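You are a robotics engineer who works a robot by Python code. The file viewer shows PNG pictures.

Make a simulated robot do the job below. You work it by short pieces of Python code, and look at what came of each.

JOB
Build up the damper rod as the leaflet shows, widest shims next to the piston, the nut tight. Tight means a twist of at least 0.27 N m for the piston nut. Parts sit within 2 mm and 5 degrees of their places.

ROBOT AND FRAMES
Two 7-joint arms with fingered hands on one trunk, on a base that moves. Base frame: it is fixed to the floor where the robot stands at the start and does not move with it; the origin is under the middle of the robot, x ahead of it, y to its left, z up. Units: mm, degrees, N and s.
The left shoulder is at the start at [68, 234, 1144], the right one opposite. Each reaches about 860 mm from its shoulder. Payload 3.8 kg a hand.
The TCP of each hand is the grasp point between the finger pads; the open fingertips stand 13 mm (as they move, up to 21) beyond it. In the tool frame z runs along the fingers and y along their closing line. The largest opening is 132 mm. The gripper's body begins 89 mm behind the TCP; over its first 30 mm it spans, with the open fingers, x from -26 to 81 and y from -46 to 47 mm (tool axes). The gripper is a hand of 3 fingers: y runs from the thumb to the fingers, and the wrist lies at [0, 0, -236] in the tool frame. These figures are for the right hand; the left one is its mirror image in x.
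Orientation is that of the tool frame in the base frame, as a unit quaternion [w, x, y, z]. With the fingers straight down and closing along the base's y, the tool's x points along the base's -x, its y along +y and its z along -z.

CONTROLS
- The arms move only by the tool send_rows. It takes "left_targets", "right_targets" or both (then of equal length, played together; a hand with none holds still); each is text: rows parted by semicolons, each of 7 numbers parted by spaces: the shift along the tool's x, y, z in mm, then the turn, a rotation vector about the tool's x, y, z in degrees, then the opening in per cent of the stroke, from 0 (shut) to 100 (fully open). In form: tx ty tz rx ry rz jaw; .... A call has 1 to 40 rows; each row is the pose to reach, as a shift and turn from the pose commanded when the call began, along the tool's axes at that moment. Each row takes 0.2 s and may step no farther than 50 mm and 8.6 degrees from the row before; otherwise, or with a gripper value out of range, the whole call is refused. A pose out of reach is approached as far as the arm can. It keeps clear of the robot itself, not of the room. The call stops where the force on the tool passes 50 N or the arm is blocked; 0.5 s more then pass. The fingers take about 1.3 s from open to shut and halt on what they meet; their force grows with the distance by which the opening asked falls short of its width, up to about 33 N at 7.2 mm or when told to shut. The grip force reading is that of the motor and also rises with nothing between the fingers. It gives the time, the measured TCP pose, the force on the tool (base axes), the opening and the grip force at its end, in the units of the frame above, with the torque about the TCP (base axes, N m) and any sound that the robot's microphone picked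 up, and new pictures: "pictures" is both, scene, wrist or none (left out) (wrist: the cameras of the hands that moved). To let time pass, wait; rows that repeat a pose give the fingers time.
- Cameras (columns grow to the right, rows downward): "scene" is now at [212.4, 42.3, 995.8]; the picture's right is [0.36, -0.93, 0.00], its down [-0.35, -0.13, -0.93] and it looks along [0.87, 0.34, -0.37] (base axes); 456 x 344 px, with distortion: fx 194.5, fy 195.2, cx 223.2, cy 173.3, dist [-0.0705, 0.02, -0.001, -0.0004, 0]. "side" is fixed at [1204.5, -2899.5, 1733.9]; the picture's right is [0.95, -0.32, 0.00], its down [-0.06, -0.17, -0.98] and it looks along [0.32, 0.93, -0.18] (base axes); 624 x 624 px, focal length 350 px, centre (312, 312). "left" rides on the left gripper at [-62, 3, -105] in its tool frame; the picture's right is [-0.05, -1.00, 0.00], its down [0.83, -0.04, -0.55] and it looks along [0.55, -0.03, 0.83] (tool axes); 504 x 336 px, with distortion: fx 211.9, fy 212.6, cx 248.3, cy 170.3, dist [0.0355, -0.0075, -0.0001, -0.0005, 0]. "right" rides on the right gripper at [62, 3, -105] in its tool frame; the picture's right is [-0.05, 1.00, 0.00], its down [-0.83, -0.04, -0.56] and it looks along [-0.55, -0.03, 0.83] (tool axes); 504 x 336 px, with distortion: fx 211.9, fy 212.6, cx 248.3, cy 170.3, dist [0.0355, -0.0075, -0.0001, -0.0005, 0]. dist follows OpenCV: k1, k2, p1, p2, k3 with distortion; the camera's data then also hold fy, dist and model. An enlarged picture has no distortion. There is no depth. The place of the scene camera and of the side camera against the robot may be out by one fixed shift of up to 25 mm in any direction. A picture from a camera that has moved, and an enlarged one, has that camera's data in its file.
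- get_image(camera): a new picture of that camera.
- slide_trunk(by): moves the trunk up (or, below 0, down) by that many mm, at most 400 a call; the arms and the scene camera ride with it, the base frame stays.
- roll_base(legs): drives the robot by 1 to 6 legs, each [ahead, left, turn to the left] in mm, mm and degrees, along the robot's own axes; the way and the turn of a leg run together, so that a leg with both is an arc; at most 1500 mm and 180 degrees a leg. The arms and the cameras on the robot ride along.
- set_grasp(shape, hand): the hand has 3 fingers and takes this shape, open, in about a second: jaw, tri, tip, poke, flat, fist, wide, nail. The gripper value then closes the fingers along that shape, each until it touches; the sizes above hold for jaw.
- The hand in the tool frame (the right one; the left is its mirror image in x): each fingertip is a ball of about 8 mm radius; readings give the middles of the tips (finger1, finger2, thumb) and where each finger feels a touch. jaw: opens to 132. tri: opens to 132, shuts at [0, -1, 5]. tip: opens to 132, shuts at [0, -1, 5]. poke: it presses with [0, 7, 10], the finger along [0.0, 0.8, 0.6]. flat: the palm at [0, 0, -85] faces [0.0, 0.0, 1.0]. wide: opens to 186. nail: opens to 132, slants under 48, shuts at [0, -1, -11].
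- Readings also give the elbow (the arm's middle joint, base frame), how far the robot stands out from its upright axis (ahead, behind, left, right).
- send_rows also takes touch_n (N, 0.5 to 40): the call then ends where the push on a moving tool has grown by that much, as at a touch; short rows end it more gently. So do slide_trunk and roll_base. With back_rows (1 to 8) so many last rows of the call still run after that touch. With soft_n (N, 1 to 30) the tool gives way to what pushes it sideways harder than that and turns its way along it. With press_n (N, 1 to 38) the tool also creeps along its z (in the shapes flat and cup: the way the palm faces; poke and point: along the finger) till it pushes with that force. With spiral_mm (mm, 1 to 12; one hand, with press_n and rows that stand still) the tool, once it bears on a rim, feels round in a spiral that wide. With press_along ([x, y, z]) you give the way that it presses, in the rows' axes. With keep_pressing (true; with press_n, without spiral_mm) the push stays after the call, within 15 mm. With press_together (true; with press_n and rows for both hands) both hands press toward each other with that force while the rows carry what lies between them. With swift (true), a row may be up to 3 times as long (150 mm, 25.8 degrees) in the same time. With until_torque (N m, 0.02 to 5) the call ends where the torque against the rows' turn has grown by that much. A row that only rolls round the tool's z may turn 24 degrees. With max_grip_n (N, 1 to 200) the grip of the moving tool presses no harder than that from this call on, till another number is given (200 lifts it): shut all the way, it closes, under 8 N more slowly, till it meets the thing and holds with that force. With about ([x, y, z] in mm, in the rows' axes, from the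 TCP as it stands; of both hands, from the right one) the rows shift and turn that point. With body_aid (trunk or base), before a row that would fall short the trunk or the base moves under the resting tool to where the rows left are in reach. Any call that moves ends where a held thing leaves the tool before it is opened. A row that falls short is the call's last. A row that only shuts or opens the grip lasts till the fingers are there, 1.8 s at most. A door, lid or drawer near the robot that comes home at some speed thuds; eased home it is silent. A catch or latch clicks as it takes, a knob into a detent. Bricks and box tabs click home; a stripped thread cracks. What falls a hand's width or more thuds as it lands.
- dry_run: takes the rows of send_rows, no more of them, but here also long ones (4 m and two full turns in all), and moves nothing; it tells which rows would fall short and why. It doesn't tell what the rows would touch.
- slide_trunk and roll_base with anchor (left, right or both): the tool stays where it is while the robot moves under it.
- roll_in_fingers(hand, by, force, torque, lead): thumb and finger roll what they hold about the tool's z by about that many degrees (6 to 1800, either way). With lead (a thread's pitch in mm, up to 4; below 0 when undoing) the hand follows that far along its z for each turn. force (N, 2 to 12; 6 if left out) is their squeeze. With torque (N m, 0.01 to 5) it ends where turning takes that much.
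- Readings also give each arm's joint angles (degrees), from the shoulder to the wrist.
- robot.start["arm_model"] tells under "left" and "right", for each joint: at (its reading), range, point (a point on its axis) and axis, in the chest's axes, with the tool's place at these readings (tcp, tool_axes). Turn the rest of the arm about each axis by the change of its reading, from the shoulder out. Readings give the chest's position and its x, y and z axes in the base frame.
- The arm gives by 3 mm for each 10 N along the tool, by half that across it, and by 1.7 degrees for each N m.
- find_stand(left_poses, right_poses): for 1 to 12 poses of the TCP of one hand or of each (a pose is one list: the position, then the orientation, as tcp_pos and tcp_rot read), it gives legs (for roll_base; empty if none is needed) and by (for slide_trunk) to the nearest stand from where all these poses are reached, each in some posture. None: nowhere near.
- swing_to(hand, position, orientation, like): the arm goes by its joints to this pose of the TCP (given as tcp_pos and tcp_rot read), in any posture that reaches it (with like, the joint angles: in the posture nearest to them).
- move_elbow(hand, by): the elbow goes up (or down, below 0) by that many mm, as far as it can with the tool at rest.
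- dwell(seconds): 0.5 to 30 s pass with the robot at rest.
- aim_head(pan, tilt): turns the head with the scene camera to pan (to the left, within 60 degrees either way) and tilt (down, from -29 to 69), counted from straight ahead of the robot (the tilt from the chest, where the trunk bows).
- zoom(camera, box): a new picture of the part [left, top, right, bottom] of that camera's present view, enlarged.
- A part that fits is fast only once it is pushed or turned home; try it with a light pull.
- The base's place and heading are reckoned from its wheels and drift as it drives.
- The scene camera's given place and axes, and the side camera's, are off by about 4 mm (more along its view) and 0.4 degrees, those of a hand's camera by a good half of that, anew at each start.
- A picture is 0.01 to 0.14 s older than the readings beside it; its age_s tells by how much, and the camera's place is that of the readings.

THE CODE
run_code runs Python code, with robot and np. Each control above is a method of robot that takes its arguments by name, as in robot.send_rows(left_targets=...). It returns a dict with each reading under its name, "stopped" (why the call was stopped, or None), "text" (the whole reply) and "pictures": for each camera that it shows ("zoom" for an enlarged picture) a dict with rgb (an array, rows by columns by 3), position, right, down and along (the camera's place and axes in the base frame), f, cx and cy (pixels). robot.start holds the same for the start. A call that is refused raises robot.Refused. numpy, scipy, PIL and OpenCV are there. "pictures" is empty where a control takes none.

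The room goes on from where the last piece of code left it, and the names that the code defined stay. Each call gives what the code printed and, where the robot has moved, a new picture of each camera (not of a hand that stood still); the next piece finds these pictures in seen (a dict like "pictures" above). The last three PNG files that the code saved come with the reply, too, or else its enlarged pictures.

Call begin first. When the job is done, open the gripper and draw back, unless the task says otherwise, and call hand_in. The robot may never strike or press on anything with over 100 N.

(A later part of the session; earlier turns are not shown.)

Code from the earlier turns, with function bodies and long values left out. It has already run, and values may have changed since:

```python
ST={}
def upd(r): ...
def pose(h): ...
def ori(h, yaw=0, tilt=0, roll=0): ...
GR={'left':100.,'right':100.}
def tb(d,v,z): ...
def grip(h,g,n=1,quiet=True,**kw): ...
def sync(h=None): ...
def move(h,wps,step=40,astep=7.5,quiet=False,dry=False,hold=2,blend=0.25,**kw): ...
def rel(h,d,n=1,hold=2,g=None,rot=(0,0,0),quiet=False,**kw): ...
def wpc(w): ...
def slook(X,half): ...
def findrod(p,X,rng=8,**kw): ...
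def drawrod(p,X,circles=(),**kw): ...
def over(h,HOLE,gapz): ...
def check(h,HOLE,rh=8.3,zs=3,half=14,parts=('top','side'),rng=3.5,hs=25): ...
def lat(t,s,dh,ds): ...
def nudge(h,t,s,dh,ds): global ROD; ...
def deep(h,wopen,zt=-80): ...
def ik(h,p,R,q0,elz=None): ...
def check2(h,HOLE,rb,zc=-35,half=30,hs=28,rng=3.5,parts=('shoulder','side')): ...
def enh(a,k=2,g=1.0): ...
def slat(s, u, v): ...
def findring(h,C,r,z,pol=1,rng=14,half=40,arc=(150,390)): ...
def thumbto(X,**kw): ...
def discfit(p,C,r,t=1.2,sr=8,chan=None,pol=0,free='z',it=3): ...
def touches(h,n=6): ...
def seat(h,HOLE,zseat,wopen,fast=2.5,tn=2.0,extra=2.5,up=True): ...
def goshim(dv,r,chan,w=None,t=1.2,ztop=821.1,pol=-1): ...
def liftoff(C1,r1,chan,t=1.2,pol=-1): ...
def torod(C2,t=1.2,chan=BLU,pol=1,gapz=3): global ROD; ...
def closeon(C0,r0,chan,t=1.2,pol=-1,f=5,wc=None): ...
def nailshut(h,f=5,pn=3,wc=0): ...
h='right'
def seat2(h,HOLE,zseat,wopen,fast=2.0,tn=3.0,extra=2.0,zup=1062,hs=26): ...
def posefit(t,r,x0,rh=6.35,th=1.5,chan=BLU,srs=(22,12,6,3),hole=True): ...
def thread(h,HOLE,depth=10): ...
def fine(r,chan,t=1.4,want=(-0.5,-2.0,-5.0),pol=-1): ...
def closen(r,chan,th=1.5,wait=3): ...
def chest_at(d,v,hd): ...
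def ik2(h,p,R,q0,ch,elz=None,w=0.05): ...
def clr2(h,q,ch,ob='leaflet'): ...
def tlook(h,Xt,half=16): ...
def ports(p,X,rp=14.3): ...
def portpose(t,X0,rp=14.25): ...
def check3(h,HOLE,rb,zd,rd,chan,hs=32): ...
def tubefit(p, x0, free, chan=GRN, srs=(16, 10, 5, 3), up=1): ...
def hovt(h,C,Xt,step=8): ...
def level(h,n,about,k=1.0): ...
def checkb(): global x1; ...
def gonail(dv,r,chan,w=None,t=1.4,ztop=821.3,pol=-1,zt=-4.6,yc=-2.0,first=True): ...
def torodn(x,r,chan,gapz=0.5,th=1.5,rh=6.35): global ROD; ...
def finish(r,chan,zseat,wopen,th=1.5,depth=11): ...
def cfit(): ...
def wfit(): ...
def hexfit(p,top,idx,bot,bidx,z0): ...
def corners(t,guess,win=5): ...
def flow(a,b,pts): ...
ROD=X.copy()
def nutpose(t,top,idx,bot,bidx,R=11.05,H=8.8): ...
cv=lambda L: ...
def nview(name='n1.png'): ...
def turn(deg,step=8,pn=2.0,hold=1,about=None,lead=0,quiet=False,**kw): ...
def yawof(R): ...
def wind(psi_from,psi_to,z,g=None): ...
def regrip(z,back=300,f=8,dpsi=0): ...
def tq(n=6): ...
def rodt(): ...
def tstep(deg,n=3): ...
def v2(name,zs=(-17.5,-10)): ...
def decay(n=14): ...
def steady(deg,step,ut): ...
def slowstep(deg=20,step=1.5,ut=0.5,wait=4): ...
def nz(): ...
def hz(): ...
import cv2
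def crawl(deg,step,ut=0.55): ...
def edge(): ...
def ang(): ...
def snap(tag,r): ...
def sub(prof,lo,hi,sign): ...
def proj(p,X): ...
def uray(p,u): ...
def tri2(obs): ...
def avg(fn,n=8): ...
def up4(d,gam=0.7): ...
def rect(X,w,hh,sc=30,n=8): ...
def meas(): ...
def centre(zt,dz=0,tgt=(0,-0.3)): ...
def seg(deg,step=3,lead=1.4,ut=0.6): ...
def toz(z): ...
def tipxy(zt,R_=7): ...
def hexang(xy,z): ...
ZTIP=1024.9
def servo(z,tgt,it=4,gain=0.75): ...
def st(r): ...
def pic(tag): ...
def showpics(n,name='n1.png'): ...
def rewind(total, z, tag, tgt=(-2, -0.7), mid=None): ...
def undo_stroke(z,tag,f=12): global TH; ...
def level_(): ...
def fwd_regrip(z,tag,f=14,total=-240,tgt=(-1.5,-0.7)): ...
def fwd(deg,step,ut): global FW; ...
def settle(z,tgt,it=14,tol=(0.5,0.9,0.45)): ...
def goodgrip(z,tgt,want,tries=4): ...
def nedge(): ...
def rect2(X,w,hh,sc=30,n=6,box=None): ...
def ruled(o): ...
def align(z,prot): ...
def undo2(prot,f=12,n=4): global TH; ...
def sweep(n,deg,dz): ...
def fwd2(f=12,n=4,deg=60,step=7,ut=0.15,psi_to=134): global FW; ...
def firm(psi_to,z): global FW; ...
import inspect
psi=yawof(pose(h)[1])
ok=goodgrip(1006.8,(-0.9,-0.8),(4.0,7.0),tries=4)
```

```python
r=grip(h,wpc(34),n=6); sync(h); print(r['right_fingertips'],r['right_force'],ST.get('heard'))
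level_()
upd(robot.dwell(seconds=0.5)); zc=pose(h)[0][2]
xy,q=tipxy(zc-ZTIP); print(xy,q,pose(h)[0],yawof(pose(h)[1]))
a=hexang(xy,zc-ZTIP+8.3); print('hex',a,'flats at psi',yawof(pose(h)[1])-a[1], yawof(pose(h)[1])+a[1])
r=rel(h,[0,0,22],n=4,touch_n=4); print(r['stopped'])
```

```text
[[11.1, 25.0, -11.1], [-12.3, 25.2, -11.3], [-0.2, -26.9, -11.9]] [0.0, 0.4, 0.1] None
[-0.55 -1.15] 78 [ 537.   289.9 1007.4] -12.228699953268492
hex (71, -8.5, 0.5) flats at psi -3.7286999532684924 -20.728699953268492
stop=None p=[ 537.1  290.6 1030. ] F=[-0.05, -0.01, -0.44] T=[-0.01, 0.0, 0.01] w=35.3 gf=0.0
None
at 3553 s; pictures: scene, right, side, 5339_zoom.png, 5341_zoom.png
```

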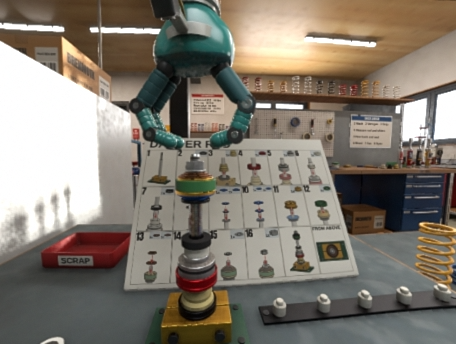

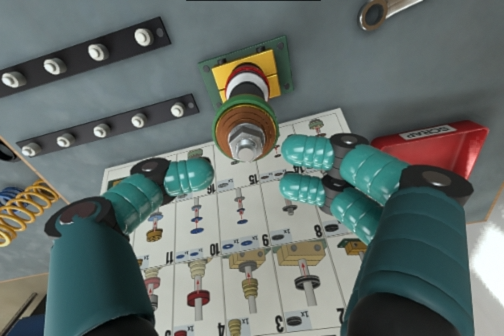

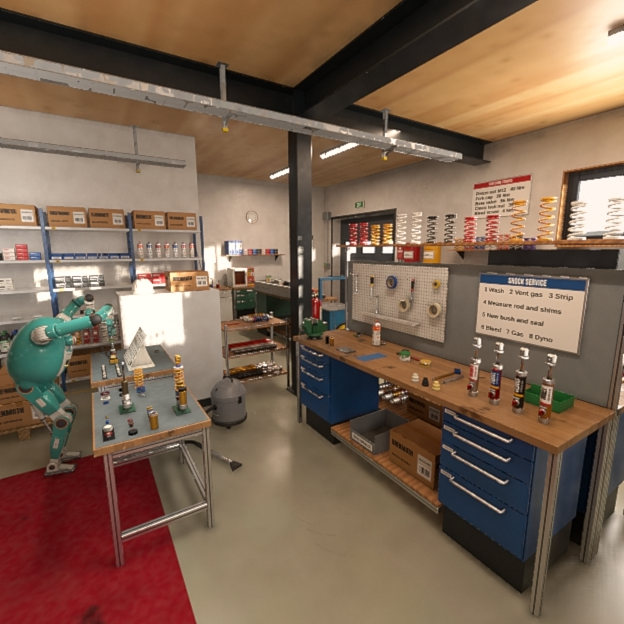

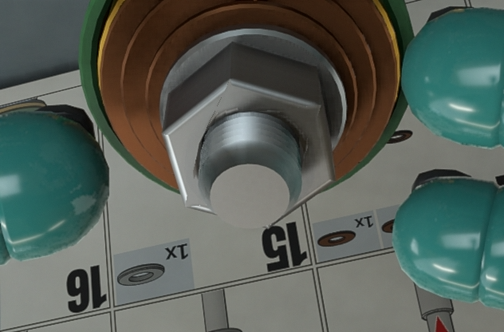

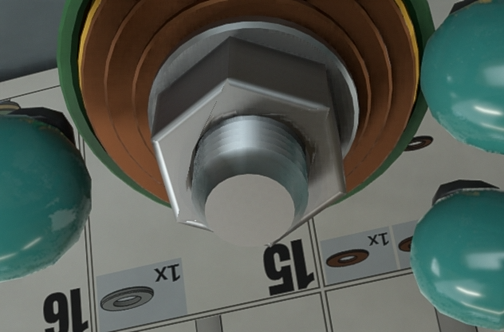

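```python
r=rel(h,[0,0,55],n=3); sync(h)
move(h,[(tb(170,300,1090),ori(h,13),GR[h]),(tb(80,170,1100),ori(h,13),GR[h])],step=25); sync(h)
r=upd(robot.dwell(seconds=5)); print(r.get('heard'), r['right_force'], r.get('left_force'), pose('right')[0], pose('left')[0])
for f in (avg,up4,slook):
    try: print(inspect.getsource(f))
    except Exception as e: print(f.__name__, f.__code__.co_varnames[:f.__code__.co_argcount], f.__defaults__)
```

```text
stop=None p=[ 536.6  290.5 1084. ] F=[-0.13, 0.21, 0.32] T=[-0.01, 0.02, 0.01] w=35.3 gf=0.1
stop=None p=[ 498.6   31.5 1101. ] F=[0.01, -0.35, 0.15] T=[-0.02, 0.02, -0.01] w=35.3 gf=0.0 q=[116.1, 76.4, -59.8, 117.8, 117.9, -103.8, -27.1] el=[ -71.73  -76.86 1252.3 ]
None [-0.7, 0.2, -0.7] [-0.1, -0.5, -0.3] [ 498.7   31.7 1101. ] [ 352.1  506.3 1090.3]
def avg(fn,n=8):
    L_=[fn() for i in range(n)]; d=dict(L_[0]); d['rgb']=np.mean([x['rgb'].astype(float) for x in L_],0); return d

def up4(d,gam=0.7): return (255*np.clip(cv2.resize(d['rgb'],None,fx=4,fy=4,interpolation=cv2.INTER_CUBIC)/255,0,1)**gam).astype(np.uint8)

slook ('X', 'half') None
at 3562 s; pictures: scene, right, side
```

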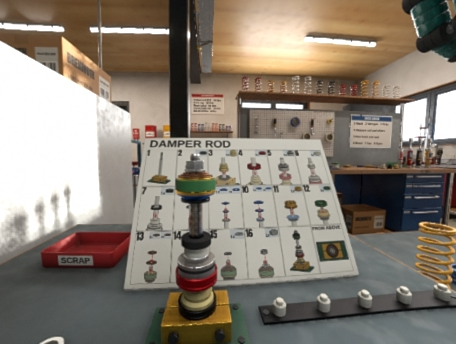

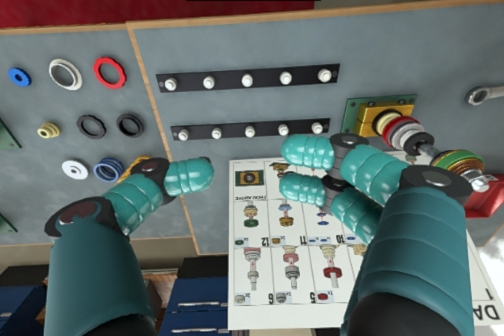

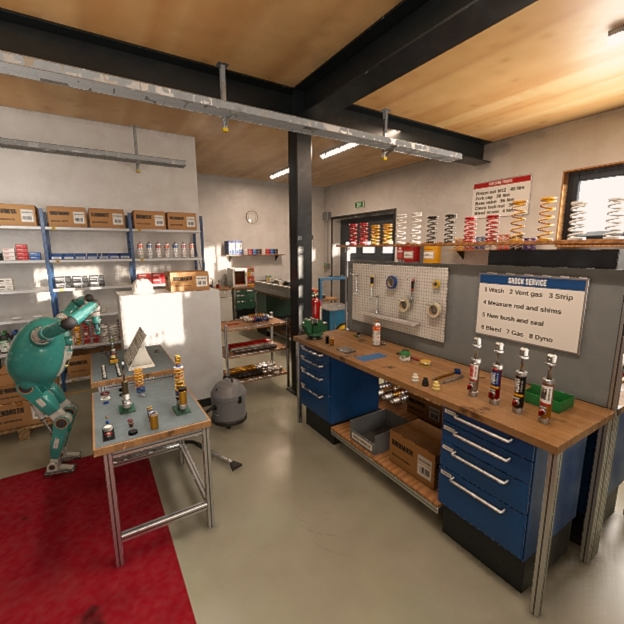

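```python
from PIL import Image
upd(robot.dwell(seconds=20))
d1=avg(lambda: slook([ROD[0],ROD[1],1003],30),4)
Image.fromarray(cv2.resize(up4(d1),None,fx=0.6,fy=0.6,interpolation=cv2.INTER_AREA)).save('fin_top.png')
d2=avg(lambda: slook([ROD[0],ROD[1],935],100),4)
Image.fromarray(cv2.resize(up4(d2,0.85),None,fx=0.6,fy=0.6,interpolation=cv2.INTER_AREA)).save('fin_all.png')
d3=avg(lambda: robot.zoom(camera='scene',box=[270,222,355,282])['pictures']['zoom'],4)
Image.fromarray(cv2.resize(up4(d3,0.9),None,fx=0.6,fy=0.6,interpolation=cv2.INTER_AREA)).save('fin_leaf.png')
print(ST.get('heard'))
```

```text
None
at 3582 s; pictures: scene, side, fin_top.png, fin_all.png, fin_leaf.png
```

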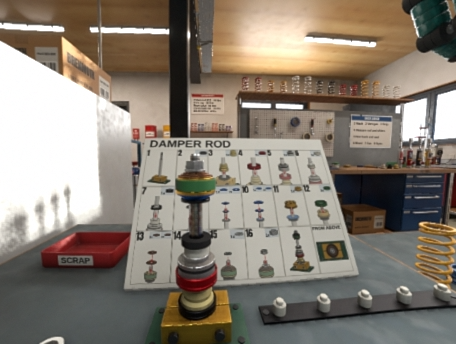

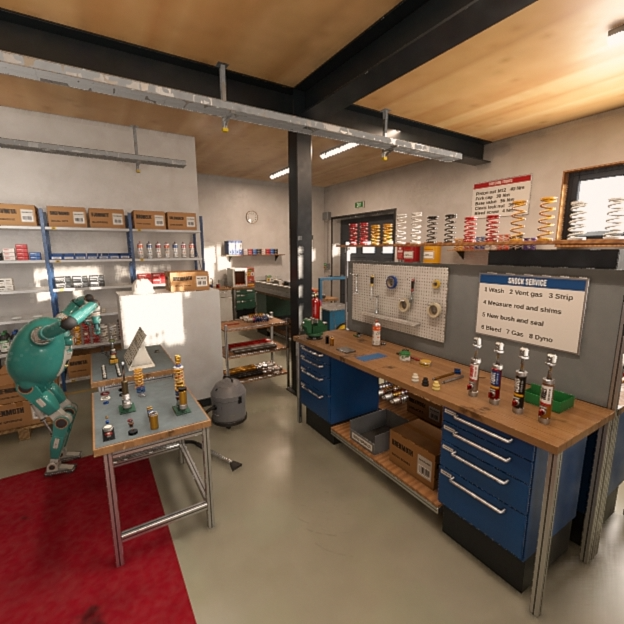

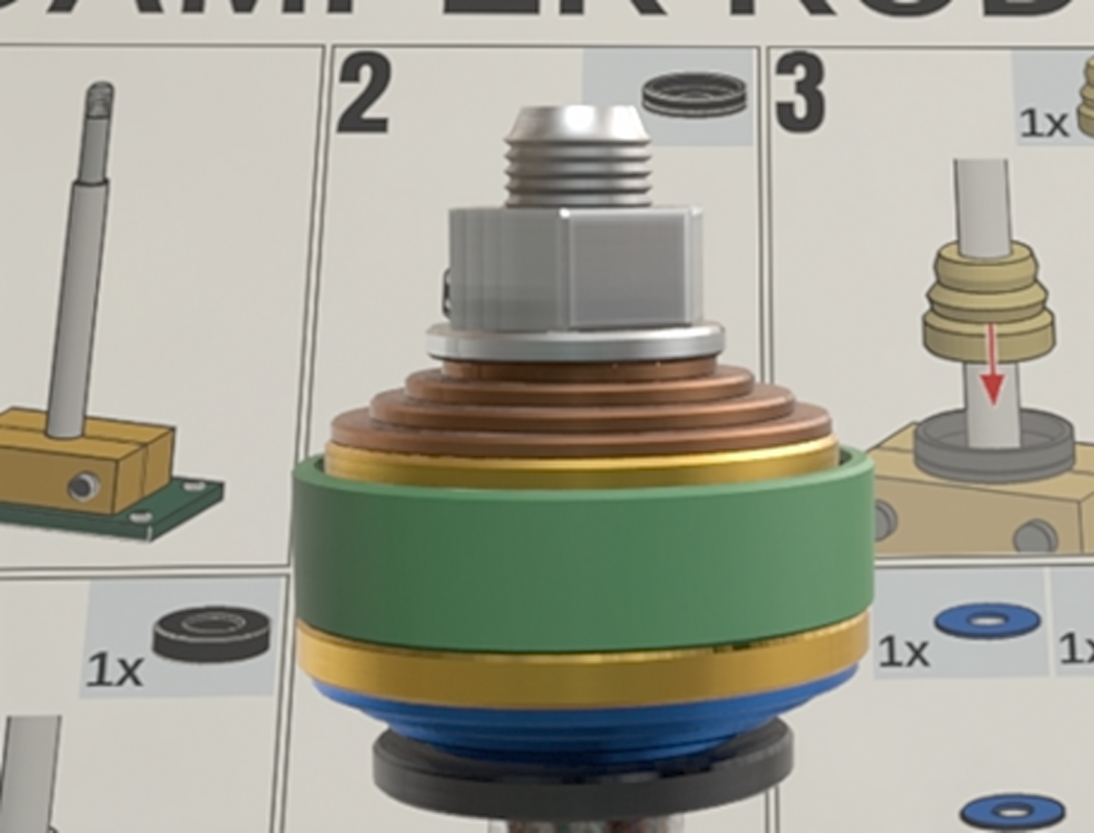

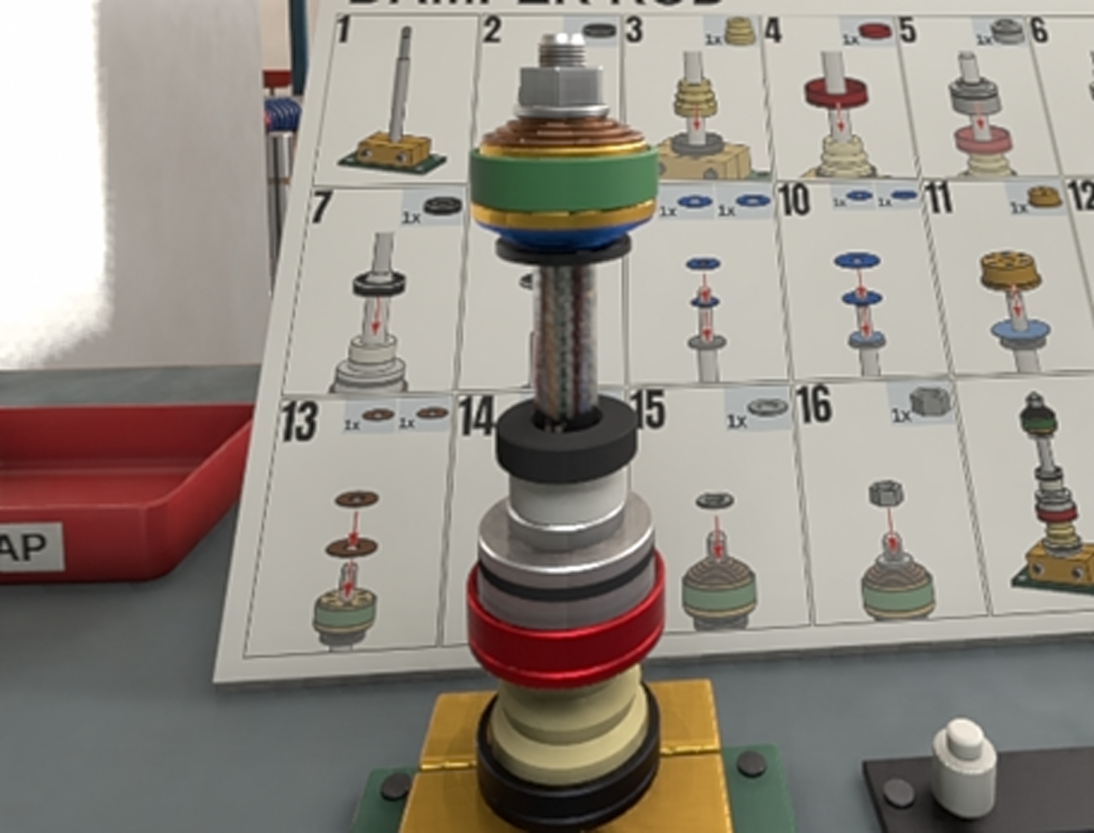

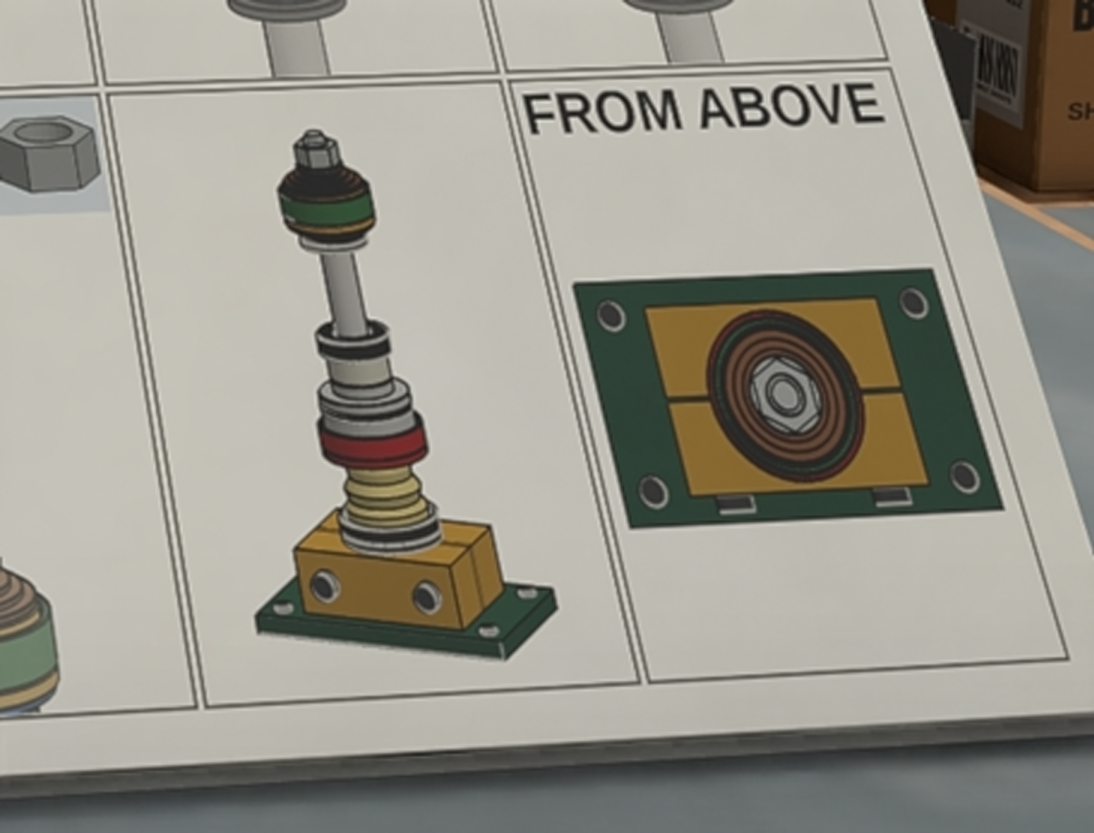

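Request:
hand_in()

```text
Handed in.
```

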